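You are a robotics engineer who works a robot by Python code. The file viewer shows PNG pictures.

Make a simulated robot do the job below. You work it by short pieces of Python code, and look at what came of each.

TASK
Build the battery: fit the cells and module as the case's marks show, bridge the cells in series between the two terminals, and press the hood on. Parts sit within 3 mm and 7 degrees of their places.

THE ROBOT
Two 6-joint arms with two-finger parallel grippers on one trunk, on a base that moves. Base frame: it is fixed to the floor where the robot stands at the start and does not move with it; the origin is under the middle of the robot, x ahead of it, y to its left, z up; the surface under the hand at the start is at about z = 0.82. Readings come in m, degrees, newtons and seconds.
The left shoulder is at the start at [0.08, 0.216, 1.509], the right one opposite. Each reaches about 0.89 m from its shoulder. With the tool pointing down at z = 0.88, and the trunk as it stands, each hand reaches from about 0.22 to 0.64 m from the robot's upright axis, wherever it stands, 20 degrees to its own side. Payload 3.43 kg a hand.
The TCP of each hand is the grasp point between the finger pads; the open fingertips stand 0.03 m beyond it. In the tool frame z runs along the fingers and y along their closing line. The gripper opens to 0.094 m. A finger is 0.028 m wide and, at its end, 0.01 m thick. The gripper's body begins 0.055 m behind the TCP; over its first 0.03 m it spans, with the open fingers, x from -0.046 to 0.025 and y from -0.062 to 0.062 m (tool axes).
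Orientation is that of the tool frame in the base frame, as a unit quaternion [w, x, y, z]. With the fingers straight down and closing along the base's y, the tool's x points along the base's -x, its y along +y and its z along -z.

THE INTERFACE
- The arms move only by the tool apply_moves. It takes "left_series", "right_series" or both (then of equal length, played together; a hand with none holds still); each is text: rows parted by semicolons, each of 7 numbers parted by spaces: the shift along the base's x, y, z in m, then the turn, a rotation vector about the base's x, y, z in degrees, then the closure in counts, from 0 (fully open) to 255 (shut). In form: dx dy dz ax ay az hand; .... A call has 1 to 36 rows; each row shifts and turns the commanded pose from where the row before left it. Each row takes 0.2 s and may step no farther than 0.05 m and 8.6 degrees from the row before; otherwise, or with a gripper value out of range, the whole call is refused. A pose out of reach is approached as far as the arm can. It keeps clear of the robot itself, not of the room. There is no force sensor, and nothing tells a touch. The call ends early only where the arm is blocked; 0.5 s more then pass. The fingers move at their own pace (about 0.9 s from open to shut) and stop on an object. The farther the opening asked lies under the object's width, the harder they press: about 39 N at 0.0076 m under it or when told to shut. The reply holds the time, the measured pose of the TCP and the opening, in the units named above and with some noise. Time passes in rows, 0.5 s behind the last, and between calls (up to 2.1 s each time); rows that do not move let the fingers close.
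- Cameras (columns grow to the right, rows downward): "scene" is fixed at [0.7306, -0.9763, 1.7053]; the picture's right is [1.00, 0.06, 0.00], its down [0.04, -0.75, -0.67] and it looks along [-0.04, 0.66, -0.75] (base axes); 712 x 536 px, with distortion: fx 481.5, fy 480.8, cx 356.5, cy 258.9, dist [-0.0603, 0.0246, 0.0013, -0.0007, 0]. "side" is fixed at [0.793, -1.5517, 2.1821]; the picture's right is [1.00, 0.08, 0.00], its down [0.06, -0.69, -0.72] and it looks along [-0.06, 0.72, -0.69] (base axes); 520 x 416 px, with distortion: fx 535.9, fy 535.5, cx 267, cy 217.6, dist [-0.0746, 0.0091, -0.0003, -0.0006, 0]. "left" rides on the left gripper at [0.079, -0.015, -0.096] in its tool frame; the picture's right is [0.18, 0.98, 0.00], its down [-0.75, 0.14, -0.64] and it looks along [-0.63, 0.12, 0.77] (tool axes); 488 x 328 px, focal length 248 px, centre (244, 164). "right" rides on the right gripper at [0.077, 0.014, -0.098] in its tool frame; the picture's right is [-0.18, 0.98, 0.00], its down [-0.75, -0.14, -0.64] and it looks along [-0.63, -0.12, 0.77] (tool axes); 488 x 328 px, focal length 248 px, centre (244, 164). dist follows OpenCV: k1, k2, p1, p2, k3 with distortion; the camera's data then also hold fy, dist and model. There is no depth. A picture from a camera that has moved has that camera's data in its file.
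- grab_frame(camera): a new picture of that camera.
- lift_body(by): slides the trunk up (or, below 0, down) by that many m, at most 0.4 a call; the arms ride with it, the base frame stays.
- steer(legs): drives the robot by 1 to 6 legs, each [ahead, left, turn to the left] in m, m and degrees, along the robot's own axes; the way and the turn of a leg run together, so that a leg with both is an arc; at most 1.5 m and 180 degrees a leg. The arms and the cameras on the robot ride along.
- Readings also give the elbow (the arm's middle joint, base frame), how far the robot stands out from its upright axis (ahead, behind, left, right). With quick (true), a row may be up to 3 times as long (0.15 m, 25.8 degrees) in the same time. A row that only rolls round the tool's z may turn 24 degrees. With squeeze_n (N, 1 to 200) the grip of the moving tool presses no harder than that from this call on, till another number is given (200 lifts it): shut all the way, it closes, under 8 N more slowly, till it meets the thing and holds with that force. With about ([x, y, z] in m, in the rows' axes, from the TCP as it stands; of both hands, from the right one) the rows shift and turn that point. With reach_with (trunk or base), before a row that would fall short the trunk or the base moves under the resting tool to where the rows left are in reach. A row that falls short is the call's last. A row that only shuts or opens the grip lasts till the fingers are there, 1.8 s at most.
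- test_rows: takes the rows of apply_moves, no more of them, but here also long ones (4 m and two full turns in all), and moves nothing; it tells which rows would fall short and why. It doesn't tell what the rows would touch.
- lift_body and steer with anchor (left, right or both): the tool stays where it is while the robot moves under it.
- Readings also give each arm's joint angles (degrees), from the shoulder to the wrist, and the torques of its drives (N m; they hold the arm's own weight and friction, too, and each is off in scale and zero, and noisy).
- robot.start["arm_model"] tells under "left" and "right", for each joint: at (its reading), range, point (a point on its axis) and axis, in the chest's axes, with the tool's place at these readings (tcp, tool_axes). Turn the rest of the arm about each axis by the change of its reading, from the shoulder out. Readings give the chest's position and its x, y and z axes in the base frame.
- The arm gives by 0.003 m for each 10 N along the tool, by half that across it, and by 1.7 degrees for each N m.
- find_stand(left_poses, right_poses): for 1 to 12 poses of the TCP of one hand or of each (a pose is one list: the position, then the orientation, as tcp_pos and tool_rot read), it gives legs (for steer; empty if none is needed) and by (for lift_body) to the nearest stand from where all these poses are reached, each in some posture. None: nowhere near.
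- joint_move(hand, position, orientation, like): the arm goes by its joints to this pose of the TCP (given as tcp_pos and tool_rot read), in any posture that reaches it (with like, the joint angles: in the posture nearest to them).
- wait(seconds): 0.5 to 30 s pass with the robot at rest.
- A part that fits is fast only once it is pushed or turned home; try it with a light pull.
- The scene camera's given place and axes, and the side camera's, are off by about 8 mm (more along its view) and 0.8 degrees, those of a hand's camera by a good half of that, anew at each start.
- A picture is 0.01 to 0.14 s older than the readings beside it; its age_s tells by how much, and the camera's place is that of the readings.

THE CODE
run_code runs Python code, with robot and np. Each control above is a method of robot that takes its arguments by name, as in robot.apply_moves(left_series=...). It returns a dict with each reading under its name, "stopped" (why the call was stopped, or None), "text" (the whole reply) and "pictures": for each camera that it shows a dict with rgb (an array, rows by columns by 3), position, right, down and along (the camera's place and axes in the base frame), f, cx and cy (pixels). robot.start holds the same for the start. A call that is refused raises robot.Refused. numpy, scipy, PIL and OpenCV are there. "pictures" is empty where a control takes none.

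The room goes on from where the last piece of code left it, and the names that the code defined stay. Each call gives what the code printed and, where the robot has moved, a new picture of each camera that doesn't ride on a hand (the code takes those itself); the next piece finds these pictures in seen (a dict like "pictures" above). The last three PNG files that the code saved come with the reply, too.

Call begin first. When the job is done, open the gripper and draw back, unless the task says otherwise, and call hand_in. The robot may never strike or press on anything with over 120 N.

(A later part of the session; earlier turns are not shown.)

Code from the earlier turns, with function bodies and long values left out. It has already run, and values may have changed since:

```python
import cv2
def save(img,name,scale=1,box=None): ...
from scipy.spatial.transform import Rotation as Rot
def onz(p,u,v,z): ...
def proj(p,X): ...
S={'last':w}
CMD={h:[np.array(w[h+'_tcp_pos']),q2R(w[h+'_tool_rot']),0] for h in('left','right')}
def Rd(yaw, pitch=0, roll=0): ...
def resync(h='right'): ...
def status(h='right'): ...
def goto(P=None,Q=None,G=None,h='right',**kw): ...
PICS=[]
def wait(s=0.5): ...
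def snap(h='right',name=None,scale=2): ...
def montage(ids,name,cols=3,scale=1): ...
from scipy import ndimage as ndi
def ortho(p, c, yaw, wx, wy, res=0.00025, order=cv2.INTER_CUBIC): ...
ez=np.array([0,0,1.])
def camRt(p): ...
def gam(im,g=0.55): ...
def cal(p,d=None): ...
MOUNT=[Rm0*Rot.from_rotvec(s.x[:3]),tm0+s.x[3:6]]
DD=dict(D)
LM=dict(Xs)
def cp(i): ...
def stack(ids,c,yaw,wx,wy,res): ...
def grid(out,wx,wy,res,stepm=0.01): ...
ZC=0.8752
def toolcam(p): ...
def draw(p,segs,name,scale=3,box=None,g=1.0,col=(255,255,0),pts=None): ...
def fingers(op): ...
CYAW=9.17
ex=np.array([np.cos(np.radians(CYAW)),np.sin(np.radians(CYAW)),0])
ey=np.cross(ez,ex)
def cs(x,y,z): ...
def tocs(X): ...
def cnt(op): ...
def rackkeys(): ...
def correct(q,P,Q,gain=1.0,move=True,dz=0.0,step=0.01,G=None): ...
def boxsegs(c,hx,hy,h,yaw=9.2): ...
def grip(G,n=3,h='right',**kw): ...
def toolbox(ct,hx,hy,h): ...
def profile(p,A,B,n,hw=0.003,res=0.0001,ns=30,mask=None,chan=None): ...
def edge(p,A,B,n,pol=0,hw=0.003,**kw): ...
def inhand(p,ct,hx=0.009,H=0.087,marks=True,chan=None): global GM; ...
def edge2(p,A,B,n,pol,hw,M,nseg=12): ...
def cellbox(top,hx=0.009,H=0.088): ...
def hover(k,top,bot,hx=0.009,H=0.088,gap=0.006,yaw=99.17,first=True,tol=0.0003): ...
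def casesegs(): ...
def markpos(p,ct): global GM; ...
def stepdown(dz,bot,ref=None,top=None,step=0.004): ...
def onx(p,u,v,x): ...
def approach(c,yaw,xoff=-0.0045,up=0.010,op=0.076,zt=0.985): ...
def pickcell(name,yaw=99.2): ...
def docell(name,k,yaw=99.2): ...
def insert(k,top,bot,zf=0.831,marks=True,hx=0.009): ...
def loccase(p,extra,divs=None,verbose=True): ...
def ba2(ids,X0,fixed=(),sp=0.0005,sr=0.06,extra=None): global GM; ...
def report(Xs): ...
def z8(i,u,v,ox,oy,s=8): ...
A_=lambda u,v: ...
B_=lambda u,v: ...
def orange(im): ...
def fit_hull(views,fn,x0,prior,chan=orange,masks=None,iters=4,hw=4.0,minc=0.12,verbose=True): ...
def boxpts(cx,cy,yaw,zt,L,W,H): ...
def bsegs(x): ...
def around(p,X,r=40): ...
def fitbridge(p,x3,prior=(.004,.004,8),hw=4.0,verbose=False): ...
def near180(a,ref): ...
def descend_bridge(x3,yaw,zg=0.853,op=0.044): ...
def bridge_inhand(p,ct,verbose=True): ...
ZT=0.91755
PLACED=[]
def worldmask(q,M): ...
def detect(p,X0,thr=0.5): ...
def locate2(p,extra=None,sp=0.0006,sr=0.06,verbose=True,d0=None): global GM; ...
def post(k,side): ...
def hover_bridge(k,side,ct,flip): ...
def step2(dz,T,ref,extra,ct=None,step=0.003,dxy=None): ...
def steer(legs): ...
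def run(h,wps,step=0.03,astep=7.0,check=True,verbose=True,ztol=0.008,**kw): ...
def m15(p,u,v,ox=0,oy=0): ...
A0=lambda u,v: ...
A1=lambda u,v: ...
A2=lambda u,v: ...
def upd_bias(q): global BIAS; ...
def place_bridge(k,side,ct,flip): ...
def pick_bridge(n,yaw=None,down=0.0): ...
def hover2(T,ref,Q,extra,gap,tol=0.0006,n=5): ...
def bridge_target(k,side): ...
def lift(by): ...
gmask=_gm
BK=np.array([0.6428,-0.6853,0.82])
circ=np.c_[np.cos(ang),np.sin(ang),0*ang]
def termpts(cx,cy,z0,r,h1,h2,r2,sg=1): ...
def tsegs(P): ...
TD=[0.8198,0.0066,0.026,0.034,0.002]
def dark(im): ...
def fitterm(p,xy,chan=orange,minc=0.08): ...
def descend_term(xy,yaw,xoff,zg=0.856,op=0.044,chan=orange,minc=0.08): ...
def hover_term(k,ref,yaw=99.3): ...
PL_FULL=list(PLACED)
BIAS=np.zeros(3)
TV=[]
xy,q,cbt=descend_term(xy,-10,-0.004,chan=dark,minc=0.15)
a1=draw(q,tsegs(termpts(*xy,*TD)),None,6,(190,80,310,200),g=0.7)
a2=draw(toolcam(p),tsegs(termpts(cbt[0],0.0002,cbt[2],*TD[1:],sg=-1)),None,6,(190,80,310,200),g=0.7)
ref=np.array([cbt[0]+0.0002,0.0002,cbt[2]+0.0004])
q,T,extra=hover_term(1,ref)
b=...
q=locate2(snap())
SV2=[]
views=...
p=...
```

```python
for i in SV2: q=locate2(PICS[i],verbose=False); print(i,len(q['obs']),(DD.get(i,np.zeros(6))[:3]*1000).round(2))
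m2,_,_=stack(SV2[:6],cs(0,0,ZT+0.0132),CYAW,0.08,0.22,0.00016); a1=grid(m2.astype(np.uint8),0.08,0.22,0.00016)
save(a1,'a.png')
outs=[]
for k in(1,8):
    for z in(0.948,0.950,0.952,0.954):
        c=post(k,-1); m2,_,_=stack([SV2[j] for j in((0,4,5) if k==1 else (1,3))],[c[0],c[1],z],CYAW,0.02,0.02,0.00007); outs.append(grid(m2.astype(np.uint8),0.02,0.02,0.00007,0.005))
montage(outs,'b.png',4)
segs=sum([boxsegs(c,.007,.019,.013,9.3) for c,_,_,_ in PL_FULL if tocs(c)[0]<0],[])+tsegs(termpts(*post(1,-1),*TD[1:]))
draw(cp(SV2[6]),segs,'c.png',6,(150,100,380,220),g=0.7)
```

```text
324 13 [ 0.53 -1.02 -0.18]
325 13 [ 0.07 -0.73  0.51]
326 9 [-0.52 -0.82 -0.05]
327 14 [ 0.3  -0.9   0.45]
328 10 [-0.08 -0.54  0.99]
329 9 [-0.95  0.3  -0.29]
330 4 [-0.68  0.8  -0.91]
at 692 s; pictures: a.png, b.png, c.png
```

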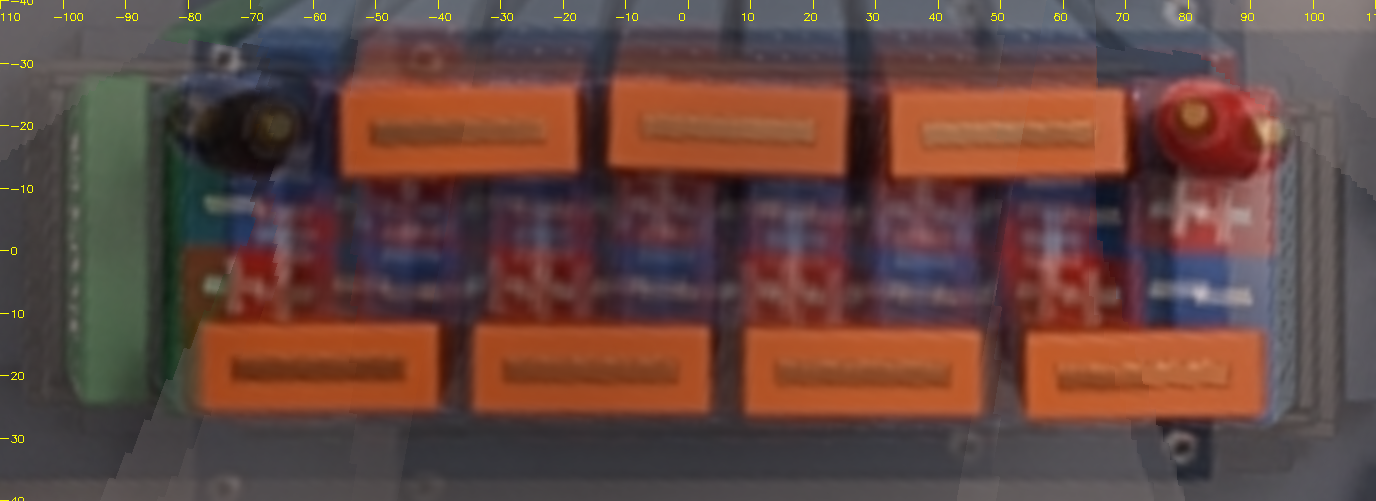

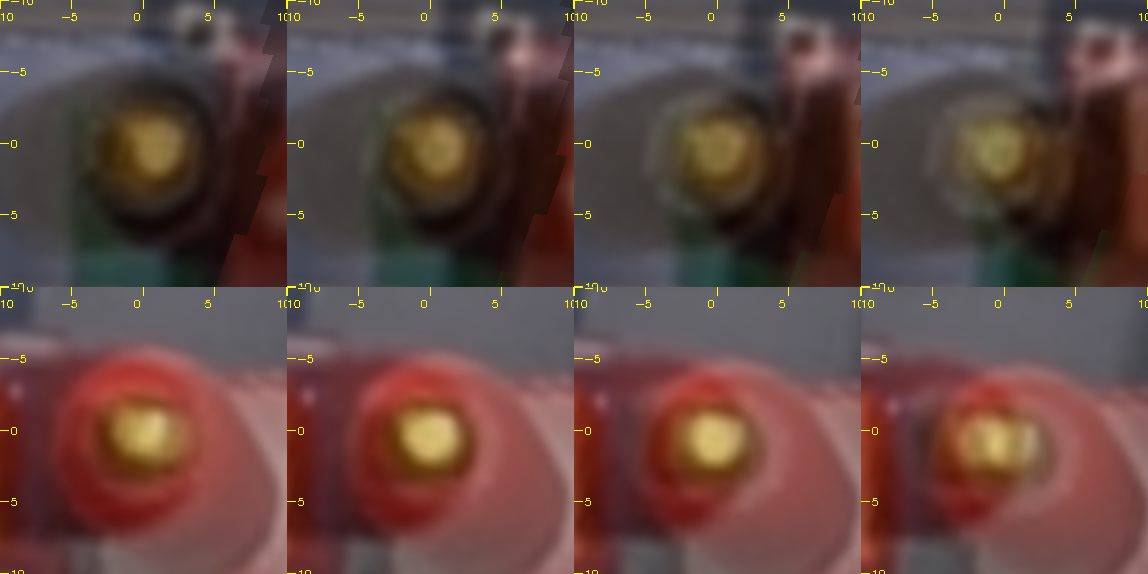

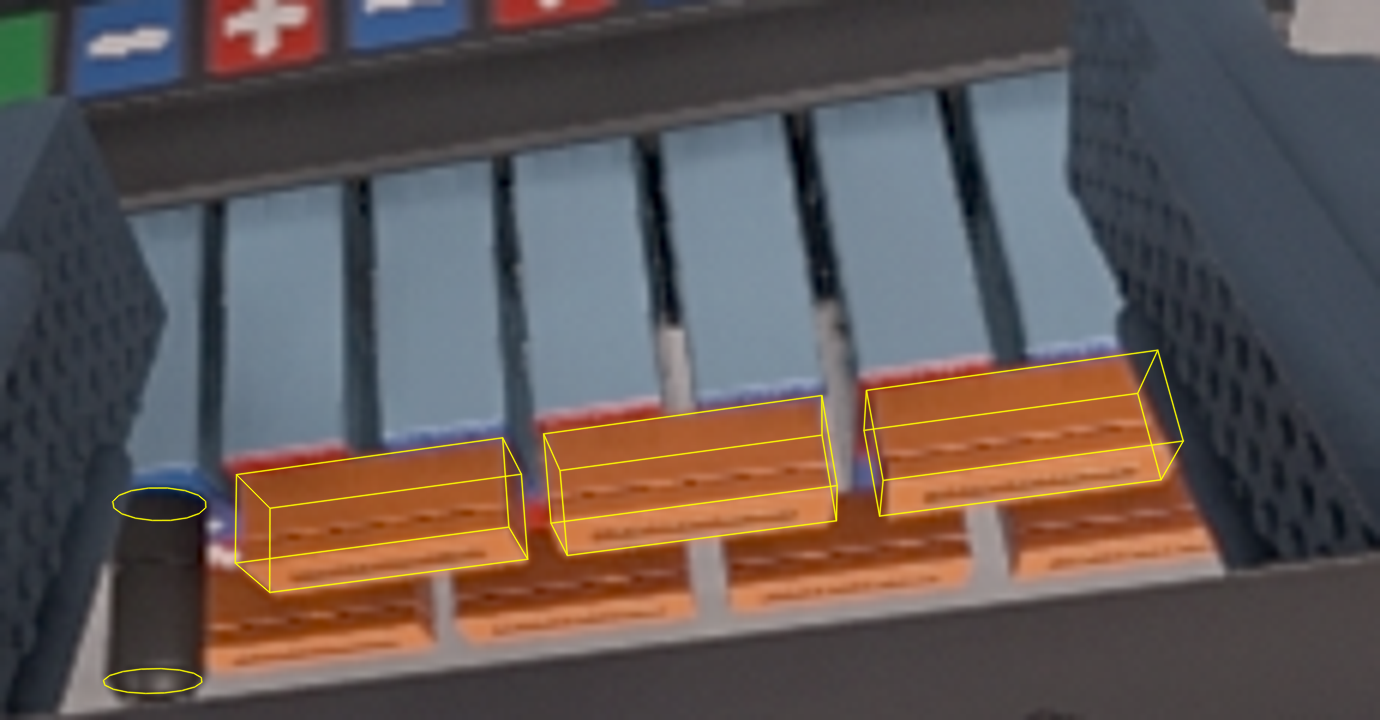

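```python
goto(cs(-0.10,0.0,1.02),Rd(9),verbose=False); goto(cs(0.05,-0.25,1.03),Rd(9),verbose=False)
HV=[]
for P,Q in [(cs(0.13,-0.44,1.03),Rd(9,0)),(cs(0.18,-0.44,1.04),Rd(9,12)),(cs(0.19,-0.42,1.03),Rd(-40,5)),(cs(0.20,-0.40,1.04),Rd(-81,5)),(cs(0.21,-0.43,1.04),Rd(-120,5)),(cs(0.20,-0.44,1.04),Rd(-30,0)),(cs(0.19,-0.46,1.04),Rd(55,5)),(cs(0.21,-0.47,1.04),Rd(99,5)),(cs(0.21,-0.45,1.04),Rd(150,5))]:
    try:
        goto(P,Q,0,verbose=False); wait(); p=snap(); HV.append(p['id'])
    except RuntimeError as e: print('skip',P,str(e)[:300])
montage([gam(PICS[i]['rgb'][:220],0.65) for i in HV],'a.png',3,1.2); print(HV)
```

```text
[331, 332, 333, 334, 335, 336, 337, 338, 339]
at 720 s; pictures: scene, side, a.png
```

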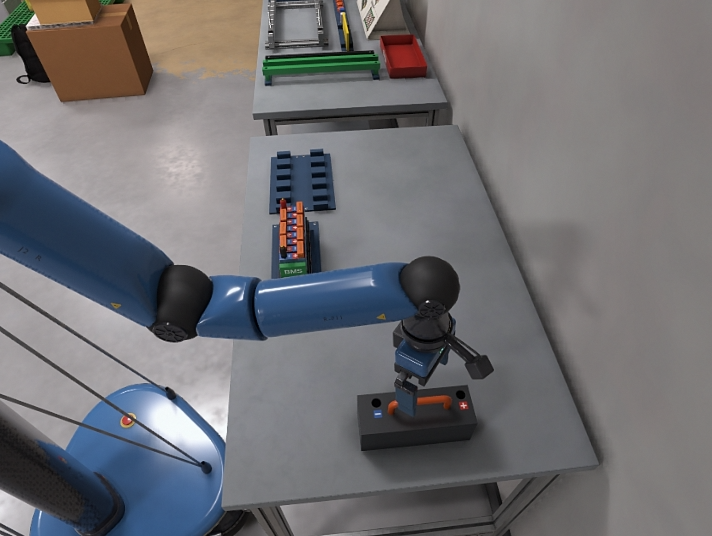

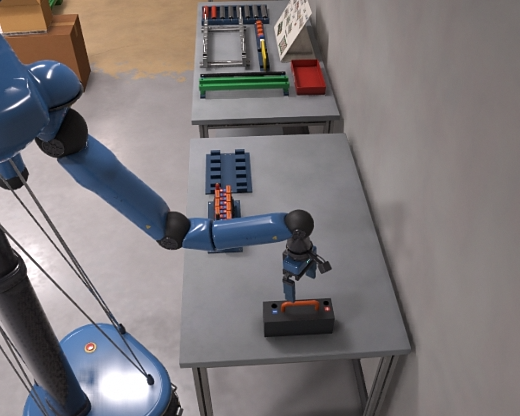

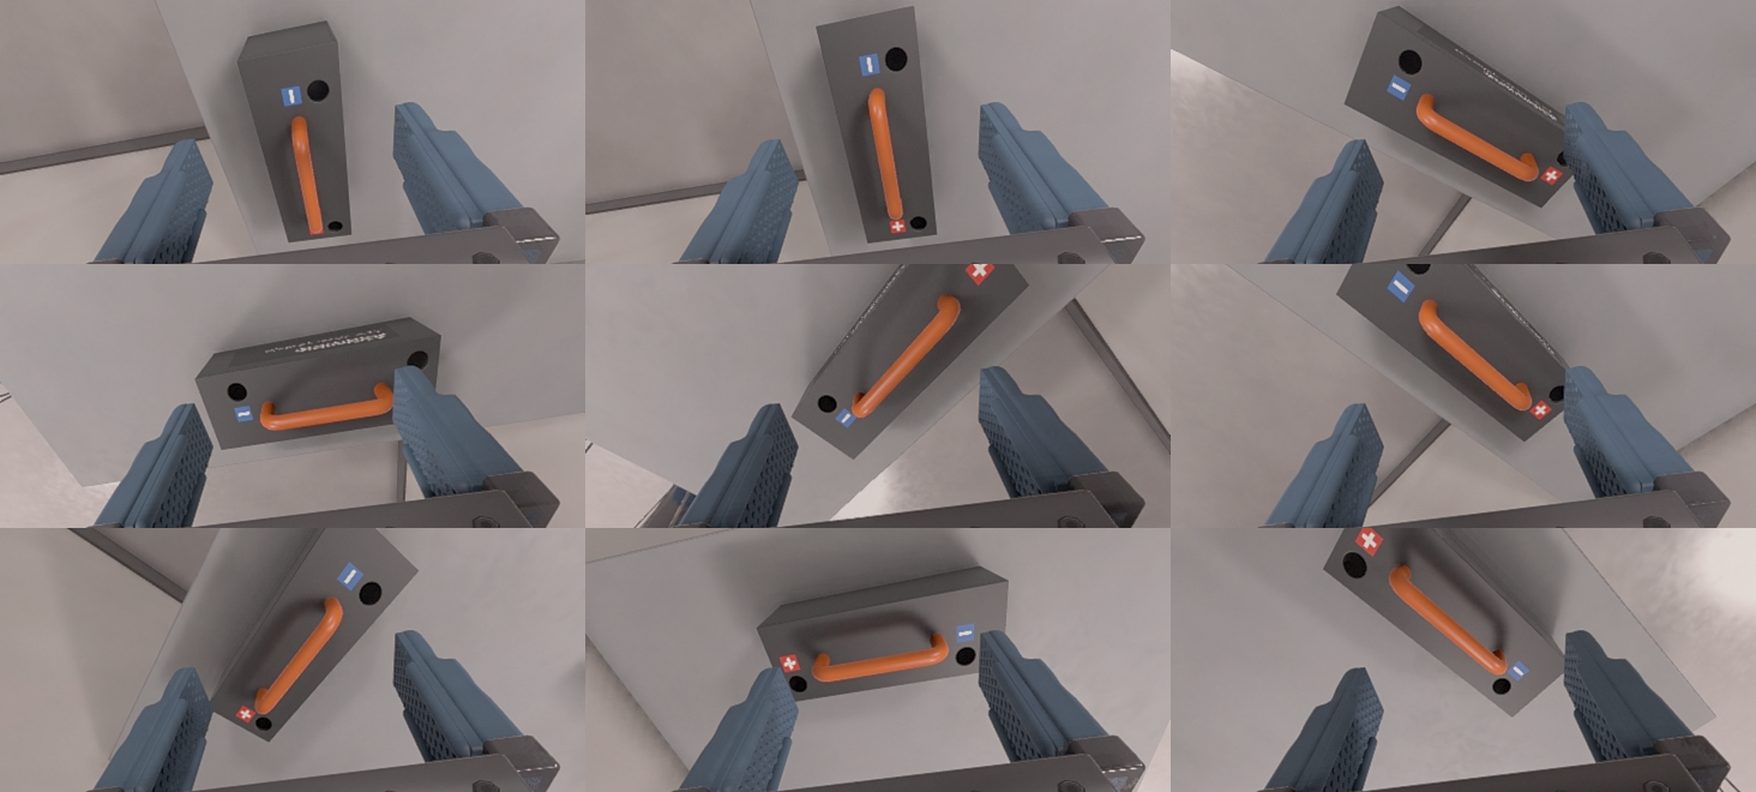

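```python
xh=np.array([0.8165,-0.6100,9.6,0.898,0.203,0.072,0.078])
M94=gmask(0.094)
for rep in range(3):
    vs=[cp(i) for i in HV]
    xh,r_=fit_hull(vs,lambda x:boxpts(*x),xh,np.array([.005,.005,3,.004,.005,.005,.004]),chan=dark,masks=[M94]*len(vs),minc=0.06,iters=4,hw=5 if rep==0 else 3); print(xh*[1000,1000,1,1000,1000,1000,1000],'bottom',xh[3]-xh[6])
    P0=boxpts(*xh); ds=[]
    for i in HV:
        d,r_=fit_hull([cal(i)],lambda d:P0-d,np.zeros(3),np.array([.0002]*3),chan=dark,masks=[M94],minc=0.06,iters=3,hw=3,verbose=False); ds.append(d)
    ds=np.array(ds); ds-=ds.mean(0)
    for i,d in zip(HV,ds): DD[i]=np.r_[d,0,0,0]
print((ds*1000).round(2))
m2,_,_=stack(HV,[xh[0],xh[1],xh[3]],xh[2]-90,0.09,0.23,0.00016); save(grid(gam(m2,0.7),0.09,0.23,0.00016),'a.png')
montage([draw(cp(i),bsegs(xh),None,3,(120,0,400,210),g=0.7) for i in(HV[0],HV[3],HV[7],HV[1])],'b.png',2)
```

```text
hull fit n 3578 rms 0.36
[ 816.3583 -609.7244    8.9398  896.0511  204.2148   73.7605   77.1892] bottom 0.8188618465183429
  hull fit n 3547 rms 0.14
[ 816.3865 -609.7756    8.917   896.1919  204.1436   73.9456   77.2047] bottom 0.8189872181298019
  hull fit n 3545 rms 0.14
[ 816.3884 -609.7956    8.9149  896.2214  204.111    73.9735   77.3344] bottom 0.8188870107317984
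[[-0.2   0.06 -0.29]
 [ 0.22 -0.23 -0.51]
 [-0.04 -0.06  0.35]
 [-0.33 -0.09  0.65]
 [ 0.09  0.51 -0.12]
 [-0.39 -1.14 -0.15]
 [ 0.38  0.42  0.26]
 [ 0.14 -0.3  -0.29]
 [ 0.14  0.82  0.09]]
at 720 s; pictures: a.png, b.png
```

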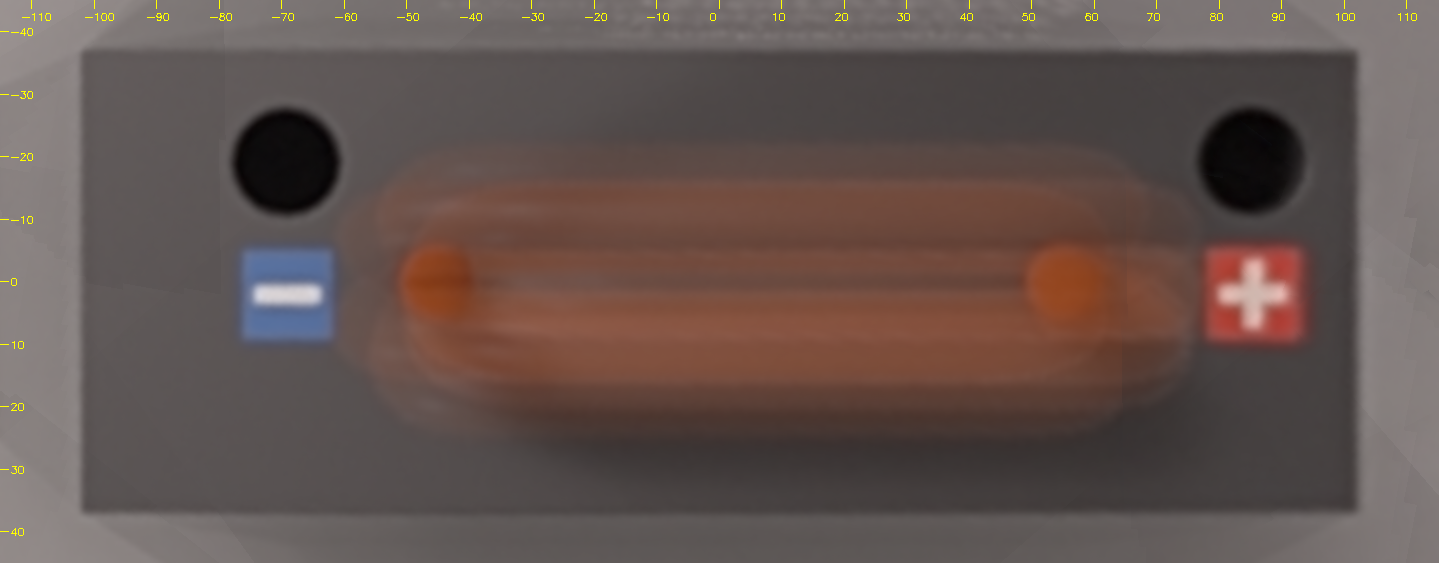

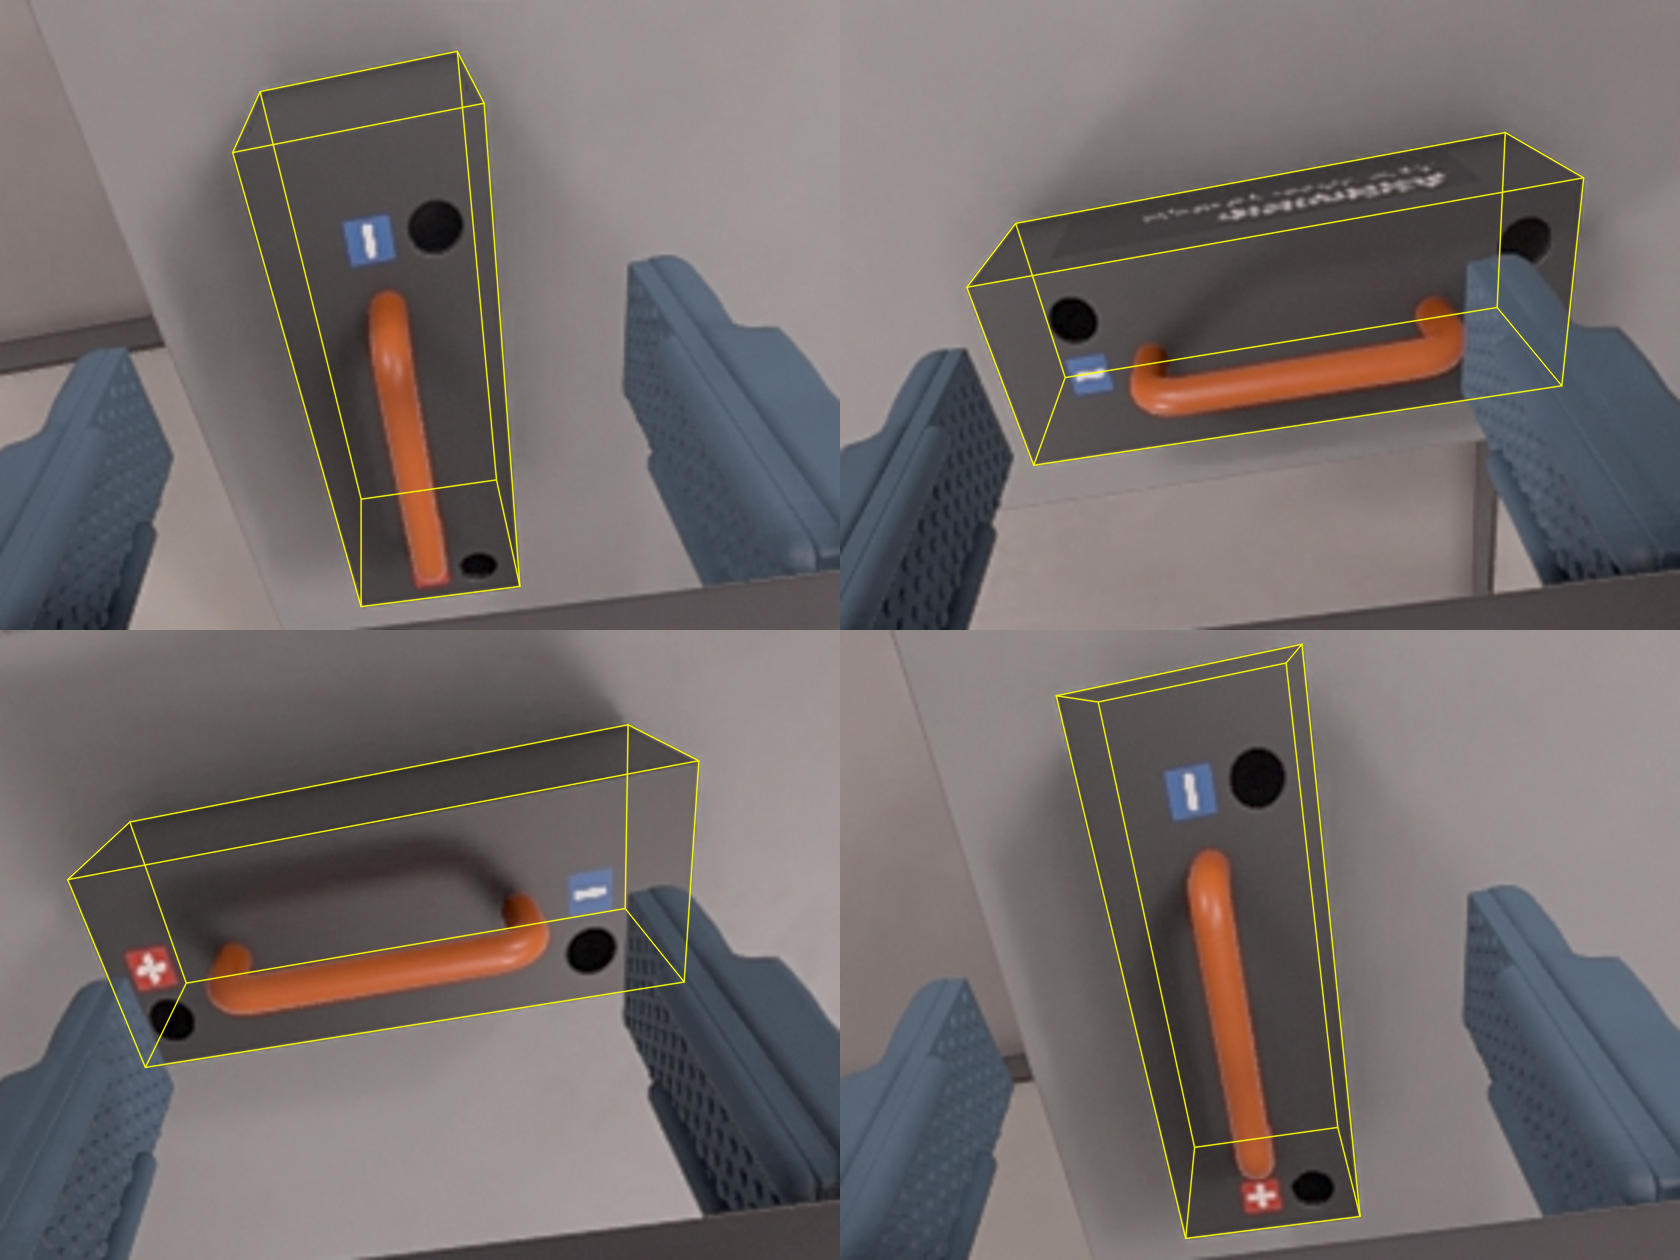

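```python
def plane(p,c,eu,ev,wu,wv,res):
    us=np.arange(int(round(wu/res))+1)*res-wu/2; vs_=np.arange(int(round(wv/res))+1)*res-wv/2
    X=np.array(c)+vs_[:,None,None]*ev+us[None,:,None]*eu
    uv=proj(p,X.reshape(-1,3)).reshape(len(vs_),len(us),2).astype(np.float32)
    return cv2.remap(p['rgb'],uv[...,0],uv[...,1],cv2.INTER_CUBIC)
outs=[grid(gam(plane(cp(i),cs(-0.037,0,0.85),ey,-ez,0.23,0.07,0.00016),0.55),0.07,0.23,0.00016) for i in(26,SV2[5],SV2[6])]
montage(outs,'a.png',1)
hx_=Rot.from_euler('z',xh[2],degrees=True).apply([1,0,0]); hy_=np.cross(ez,hx_)
outs=[grid(gam(plane(cp(i),[xh[0],xh[1],0.92],hx_,-ez,0.14,0.05,0.00016),0.8),0.05,0.14,0.00016) for i in(HV[3],HV[7])]
montage(outs,'b.png',1)
outs=[]
for i,y in((23,-0.09),(SV2[0],-0.09),(29,0.09),(SV2[3],0.09)):
    outs.append(grid(gam(ortho(cp(i),cs(0,y,ZC),CYAW,0.09,0.04,0.00012)[0],0.5),0.09,0.04,0.00012,0.005))
montage(outs,'c.png',4)
```

```text
at 720 s; pictures: a.png, b.png, c.png
```

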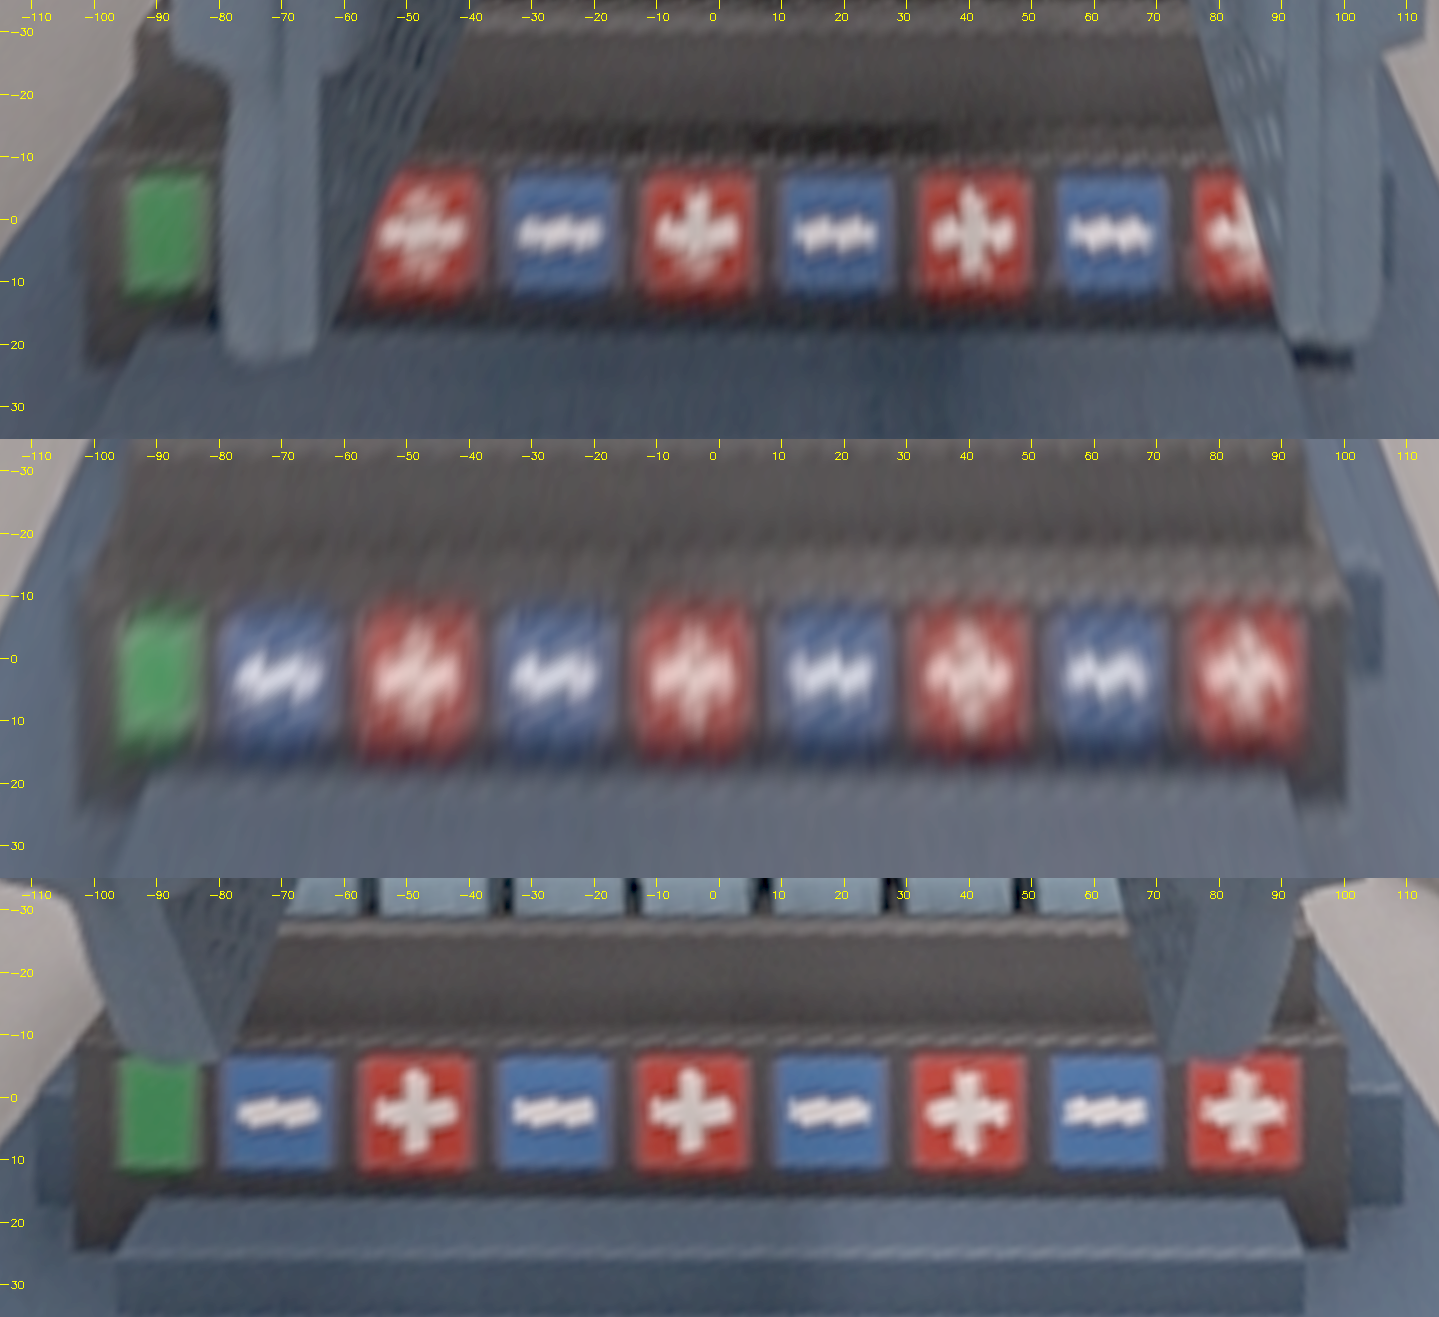

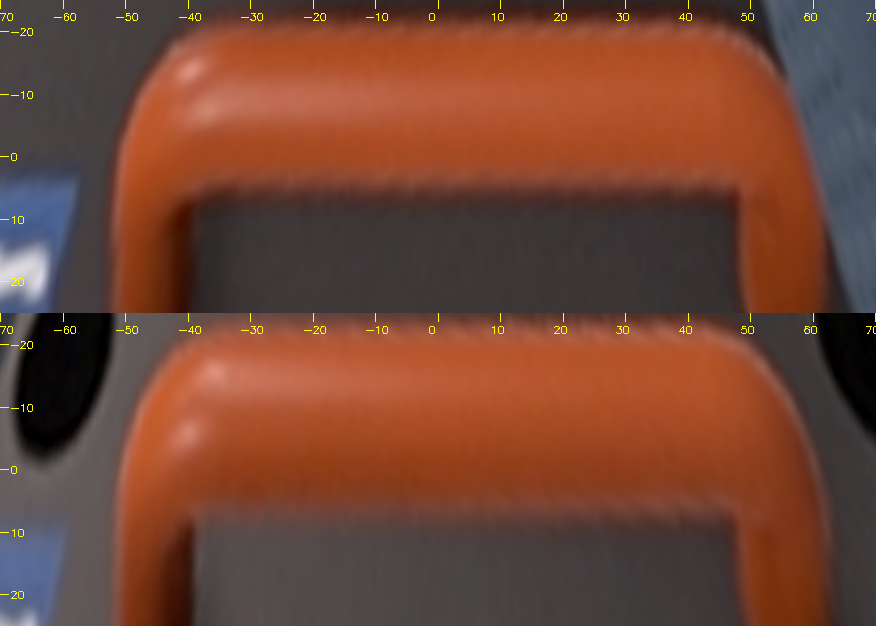

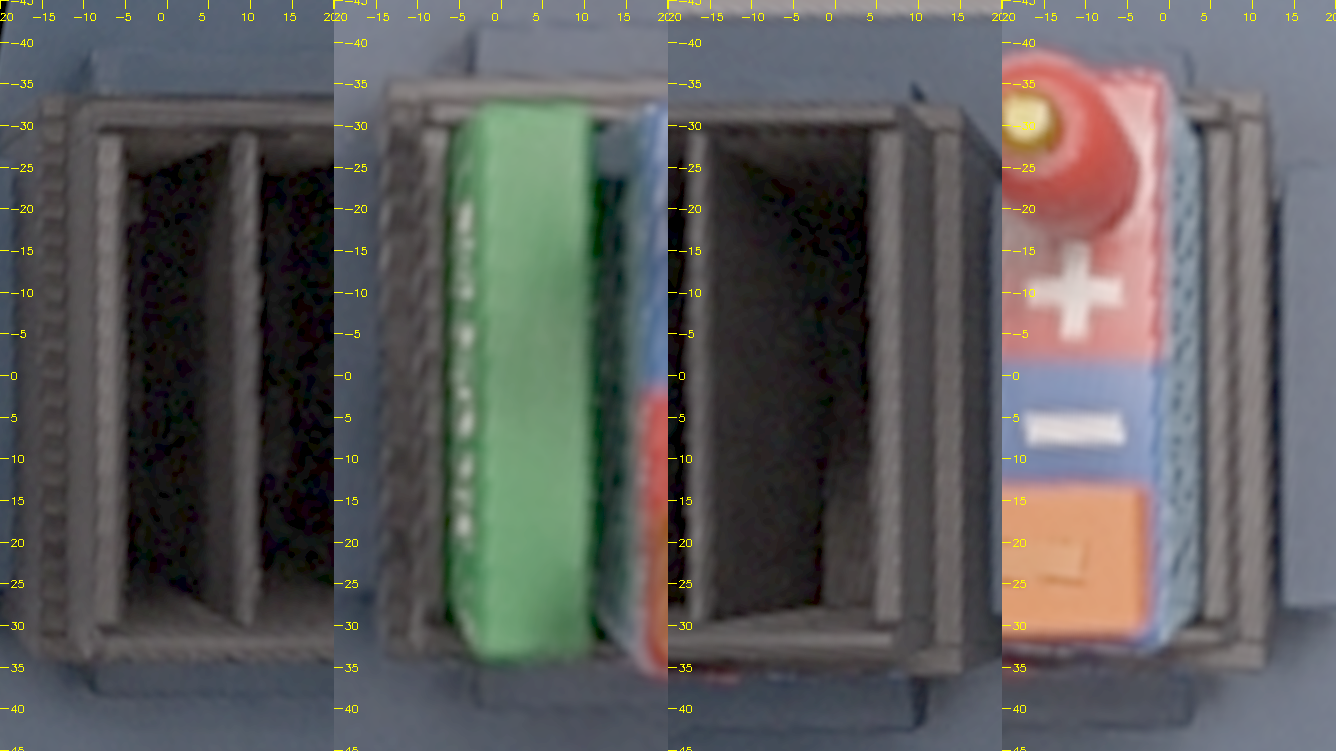

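```python
HC=np.array([xh[0],xh[1],0.8965]); HY=xh[2]; HL,HW,HH=0.204,0.074,0.077
def hl(x,y,z=0): return HC+x*hx_+y*hy_+z*ez
def blob(p,X0,yaw,chan,hw=0.012,res=0.0002,frac=0.5):
    im,X,uv=ortho(p,X0,yaw,2*hw,2*hw,res); g=ndi.gaussian_filter(chan(im.astype(np.float32)),1); n=g.shape[0]//2
    inside=np.median(g[n-5:n+6,n-5:n+6]); rim=np.median(np.r_[g[0],g[-1],g[:,0],g[:,-1]])
    m=(g-rim)/(inside-rim)>frac; lab,_=ndi.label(m); mm=ndi.binary_fill_holes(lab==lab[n,n])
    return X[mm].mean(0),mm.sum()*res*res*1e6
lum=lambda im:im.mean(2)
for nm,xy_ in(('holeM',(-0.0692,0.0192)),('holeP',(0.0851,0.0193))):
    o=[]
    for i in HV:
        u,v=proj(cp(i),hl(*xy_,-0.0003))[0]
        if 15<u<473 and 15<v<313 and not M94[int(v)-12:int(v)+12,int(u)-12:int(u)+12].any():
            X,A=blob(cp(i),hl(*xy_,-0.0003),HY,lum); o.append([(X-HC)@hx_*1000,(X-HC)@hy_*1000,A])
    print(nm,np.mean(o,0),np.std(o,0),len(o))
goto(cs(0.19,-0.44,1.03),Rd(80),verbose=False)
Q=Rd(HY); G0=hl(-0.016,0,0.008)
goto(np.r_[G0[:2],1.02]-BIAS,Q,0,verbose=False); wait(); p=snap(); P0=boxpts(*xh)
d,r_=fit_hull([cal(p)],lambda d:P0-d,np.zeros(3),np.array([.0005]*3),chan=dark,masks=[M94],minc=0.06,iters=3,hw=3); q=cal(p,np.r_[d,0,0,0]); print(d)
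e,er=correct(q,np.r_[G0[:2],1.02],Q,move=False)
goto(CMD['right'][0]+np.r_[e[:2],0]-(q['tp'][2]-0.94)*ez,verbose=False,step=0.02); wait()
q=cal(snap()); e,er=correct(q,np.r_[G0[:2],0.94],Q,move=False)
goto(CMD['right'][0]+np.r_[e[:2]*0.6,0]-(q['tp'][2]-G0[2])*ez,verbose=False,step=0.012); wait()
q=cal(snap()); e,er=correct(q,G0,Q,move=False); status()
X,A=blob(q,hl(-0.0692,0.0192),HY,lum); print('hole',(X-HC)@hx_*1000,(X-HC)@hy_*1000,A)
draw(q,boxsegs(HC,HL/2,HW/2,HH,HY)[:1] [0:0]+[[hl(-0.08,s_*0.037),hl(0.08,s_*0.037)] for s_ in(-1,1)]+[hl(-0.0692,0.0192)+0.0085*np.r_[circ,circ[:1]]],'a.png',3,g=0.7)
```

```text
holeM [-69.3167  19.1078 232.4514] [0.1002 0.055  2.8986] 7
holeP [ 84.9285  19.4308 217.39  ] [ 0.0281  0.1807 14.0633] 4
  hull fit n 392 rms 0.15
[ 0.0002 -0.0005 -0.0006]
  err mm (case axes) [-2.72 -0.88  0.36] deg [-0.1  -0.02 -0.25]
  err mm (case axes) [0.2  0.24 0.51] deg [-0.09 -0.07 -0.23]
  err mm (case axes) [-0.02 -0.97 -0.66] deg [-0.07 -0.06 -0.27]
t 729.6 p [ 0.8006 -0.6105  0.9058] err mm [0.8 3.6 0.5] rerr [0.11 0.01 0.26] open 0.0941 q [50.7, 33.8, 0.0, 41.3, 0.1, -75.1, -6.3] chest 1.508
hole -68.47533738191645 19.464473684210446 237.12
at 730 s; pictures: scene, side, a.png
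```

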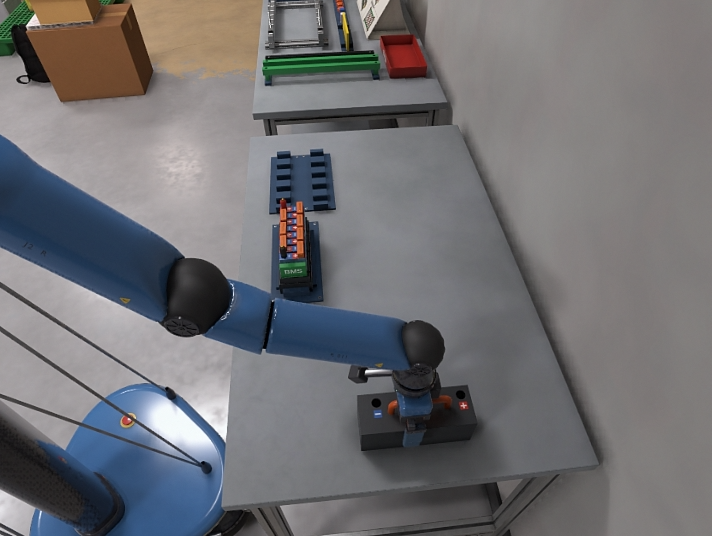

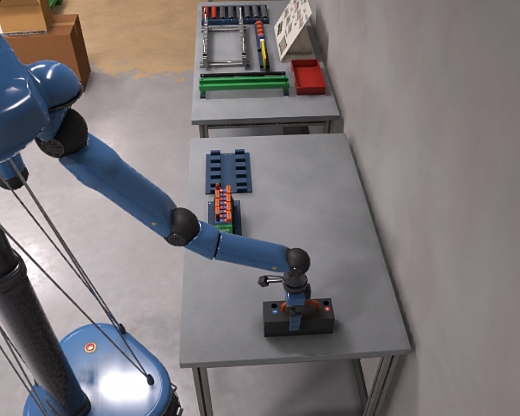

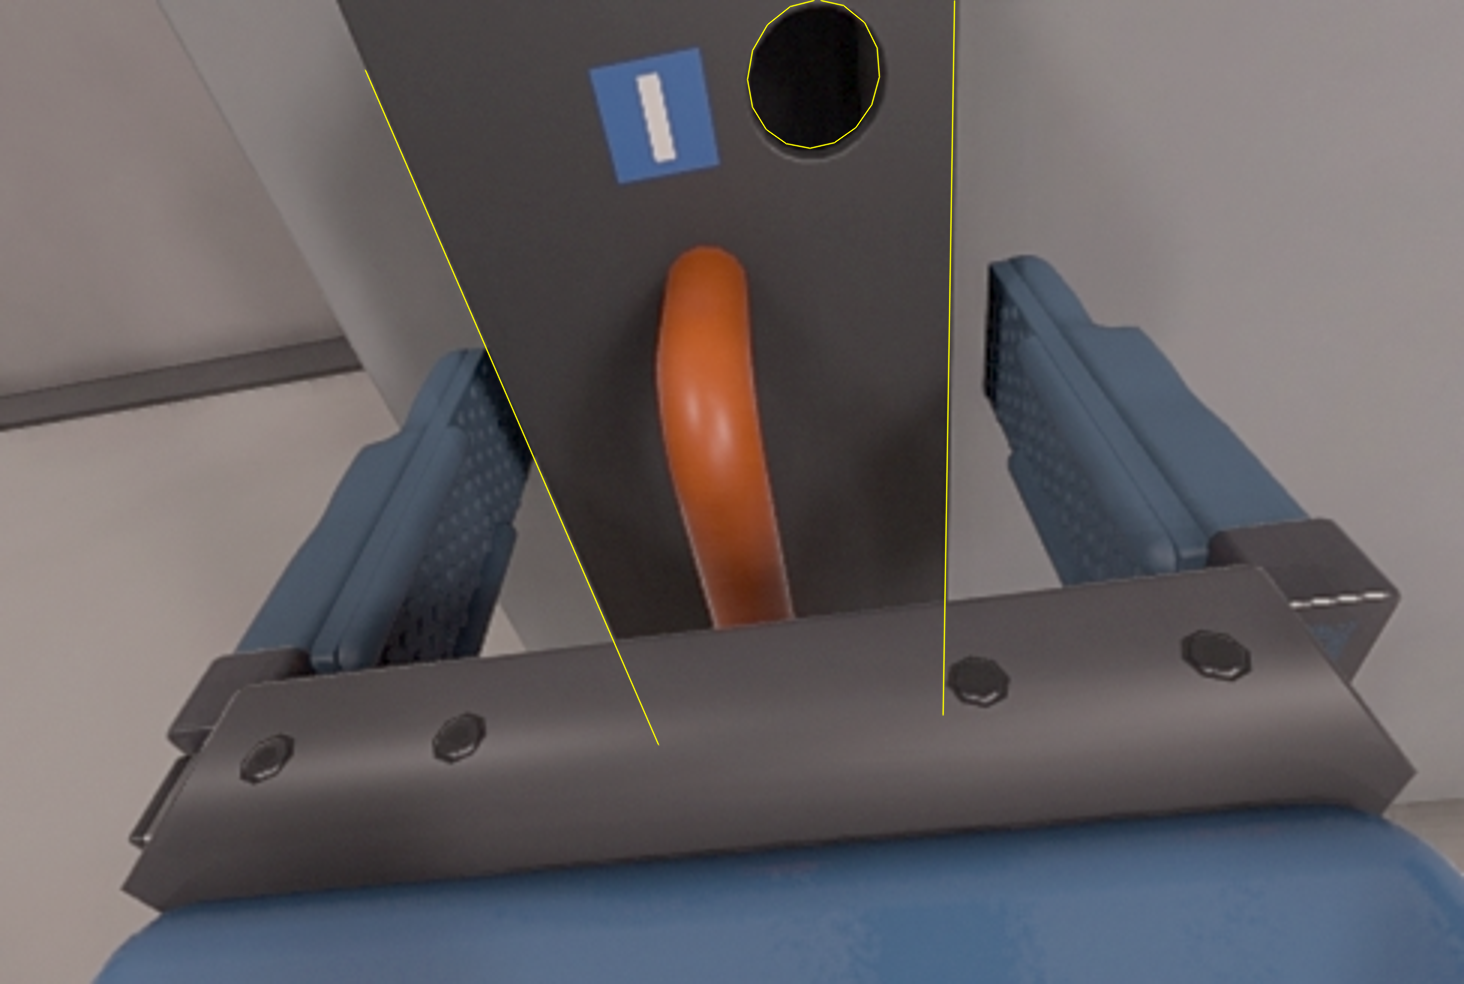

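```python
o=[]
for i in HV:
    GM=M94; d=detect(cp(i),hl(-0.0691,-0.002,-0.0003))
    if d: X=onz(cp(i),*d[0],0.8962); o.append([(X-HC)@hx_*1000,(X-HC)@hy_*1000,d[1]])
print(np.mean(o,0),np.std(o,0),len(o)); MK=np.mean(o,0)[:2]/1000
def hood_inhand(p,zt=0.0085):
    global GM
    tc=toolcam(p); 
    for it in range(2):
        E={}
        for s_ in(-1,1):
            E[s_]=[(x_,s_*0.037+s_*edge(tc,[x_-0.004,s_*0.037,zt],[x_+0.004,s_*0.037,zt],[0,s_,0],1,hw=0.003)[0]) for x_ in(0.058,0.05,0.042,0.034)]
        wd=np.mean([a_[1]-b_[1] for a_,b_ in zip(E[1],E[-1])]); dep=zt-MOUNT[1][2]; zt=MOUNT[1][2]+dep*0.074/wd
    xs_=np.array([a_[0] for a_ in E[1]]); ym=np.array([(a_[1]+b_[1])/2 for a_,b_ in zip(E[1],E[-1])]); sl,y0=np.polyfit(xs_,ym,1)
    GM=np.zeros((328,488),np.uint8); d=detect(tc,np.array([0.053,-0.002,zt])); X=onz(tc,*d[0],zt)
    cx=X[0]+MK[0]; print('  zt',round(zt*1000,2),'yaw',np.degrees(sl).round(2),'y@46',(ym.mean()*1000).round(2),'mark',(X*1000).round(2),'centre x',round(cx*1000,2))
    return np.array([cx,ym.mean(),zt]),sl
hood_inhand(PICS[-1])
grip(cnt(0.080),2); grip(255,4)
hood_inhand(snap())
goto(CMD['right'][0]+0.02*ez,step=0.006); wait()
print(S['last']['right_joint torques'])
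hc_t,sl=hood_inhand(snap())
goto(np.r_[CMD['right'][0][:2],1.052],step=0.025); wait()
p=snap(name='a.png'); hc_t,sl=hood_inhand(p)
```

```text
[-69.1482  -2.0584  29.3822] [0.239  0.2204 0.8885] 9
  zt 8.06 yaw 0.28 y@46 -0.38 mark [52.14 -2.46  8.06] centre x -17.01
  grip 38 open 0.0799 None
  grip 255 open 0.074 None
  zt 8.41 yaw 0.2 y@46 0.32 mark [52.43 -1.74  8.41] centre x -16.72
t 733.2 p [ 0.8002 -0.6115  0.925 ] err mm [ 0.4  2.6 -0.3] rerr [0.11 0.12 0.26] open 0.074 q [50.9, 31.9, 0.0, 48.5, 0.1, -80.5, -6.4] chest 1.508
[-0.26, 19.14, 0.47, 6.53, -0.08, 0.18, -0.02]
  zt 8.45 yaw 0.18 y@46 0.32 mark [52.42 -1.74  8.45] centre x -16.73
t 735.4 p [ 0.8003 -0.6118  1.051 ] err mm [ 0.5  2.3 -1. ] rerr [0.11 0.12 0.26] open 0.074 q [50.8, 30.1, 0.0, 74.4, 0.1, -104.6, -6.2] chest 1.508
  zt 8.51 yaw 0.23 y@46 0.31 mark [52.4  -1.75  8.51] centre x -16.75
at 736 s; pictures: scene, side, a.png
```

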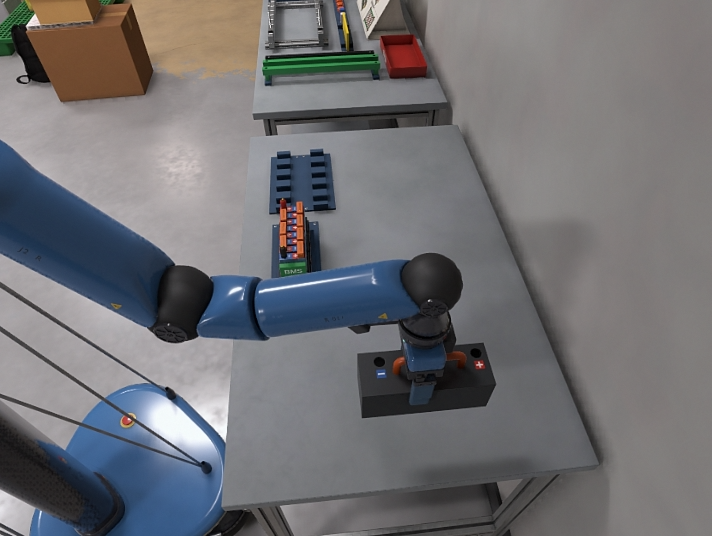

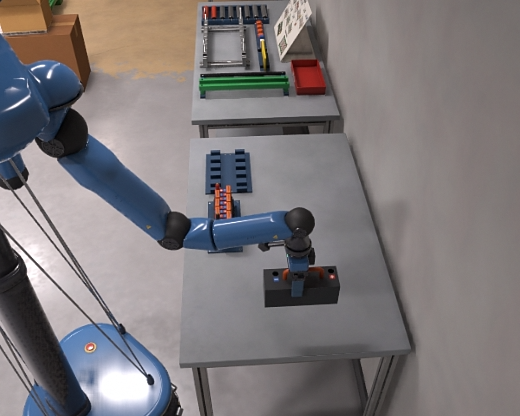

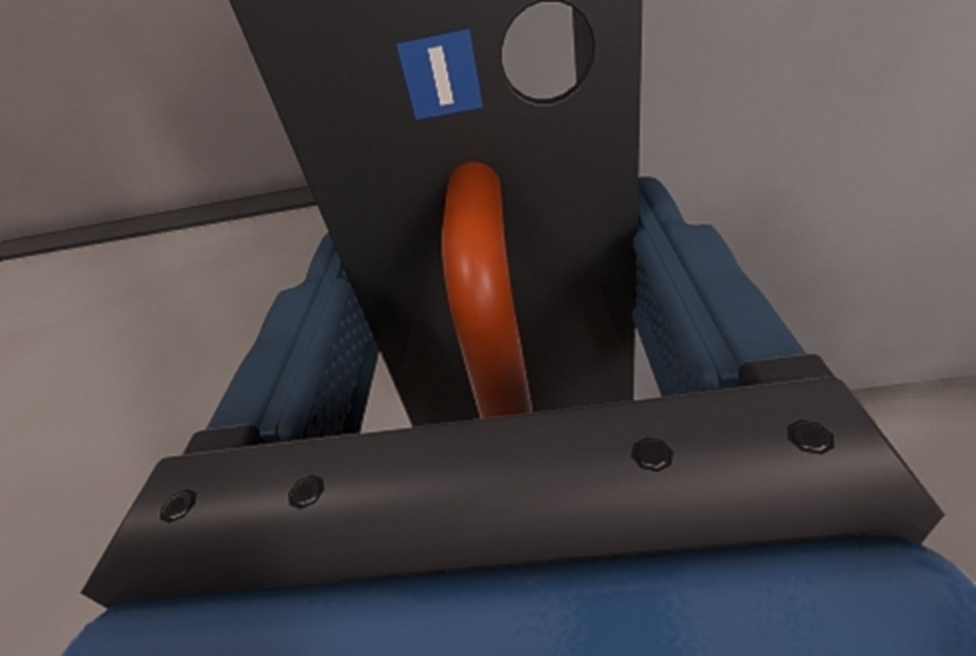

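```python
HB=np.array([-0.01675,0.0001,0.0855]); CT=cs(-0.00035,-0.0012,0.859); QH=Rd(99.3)
def hoodstate(verbose=True):
    p=snap(); q=cal(p); b=q['tp']+q['tR'].apply(HB)-CT; er=(q['tR']*QH.inv()).as_rotvec(degrees=True); lag=q['tp']-CMD['right'][0]
    if verbose: print('  rim off',np.round([b@ex*1000,b@ey*1000,b[2]*1000],1),'rot(case axes)',np.round([er@ex,er@ey,er[2]],2),'lag',np.round([lag@ex*1000,lag@ey*1000,lag[2]*1000],1),'tq',S['last']['right_joint torques'][1:6:2])
    return q,b,er,lag
PT=CT-QH.apply(HB); BIAS=np.array([0.001,0.002,-0.0005])
goto([0.69,-0.40,1.055],Rd(55),step=0.025,astep=5,verbose=False)
goto(np.r_[PT[:2],1.053]-BIAS,QH,step=0.025,astep=5); wait()
q,b,er,lag=hoodstate()
goto(CMD['right'][0]-np.r_[b[:2],0.005],Rot.from_rotvec(-er*0.6,degrees=True)*CMD['right'][1],verbose=False); wait()
q,b,er,lag=hoodstate(); hood_inhand(PICS[-1])
save(gam(q['rgb'],0.7),'a.png',2)
```

```text
t 741.3 p [ 0.5377 -0.2271  1.0528] err mm [ 0.   1.5 -0.7] rerr [0.4  0.11 0.11] open 0.074 q [-3.3, 23.5, 0.0, 85.4, 0.2, -108.7, -42.4] chest 1.508
  rim off [ -0.3  -0.1 108. ] rot(case axes) [ 0.    0.02 -0.01] lag [ 1.   1.7 -1. ] tq [17.36, 6.83, 0.17]
  rim off [  0.6  -0.2 103.6] rot(case axes) [ 0.07  0.06 -0.03] lag [ 1.7  1.4 -0.4] tq [16.66, 7.0, 0.08]
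  zt 8.59 yaw 0.13 y@46 0.36 mark [52.36 -1.77  8.59] centre x -16.79
at 743 s; pictures: scene, side, a.png
```

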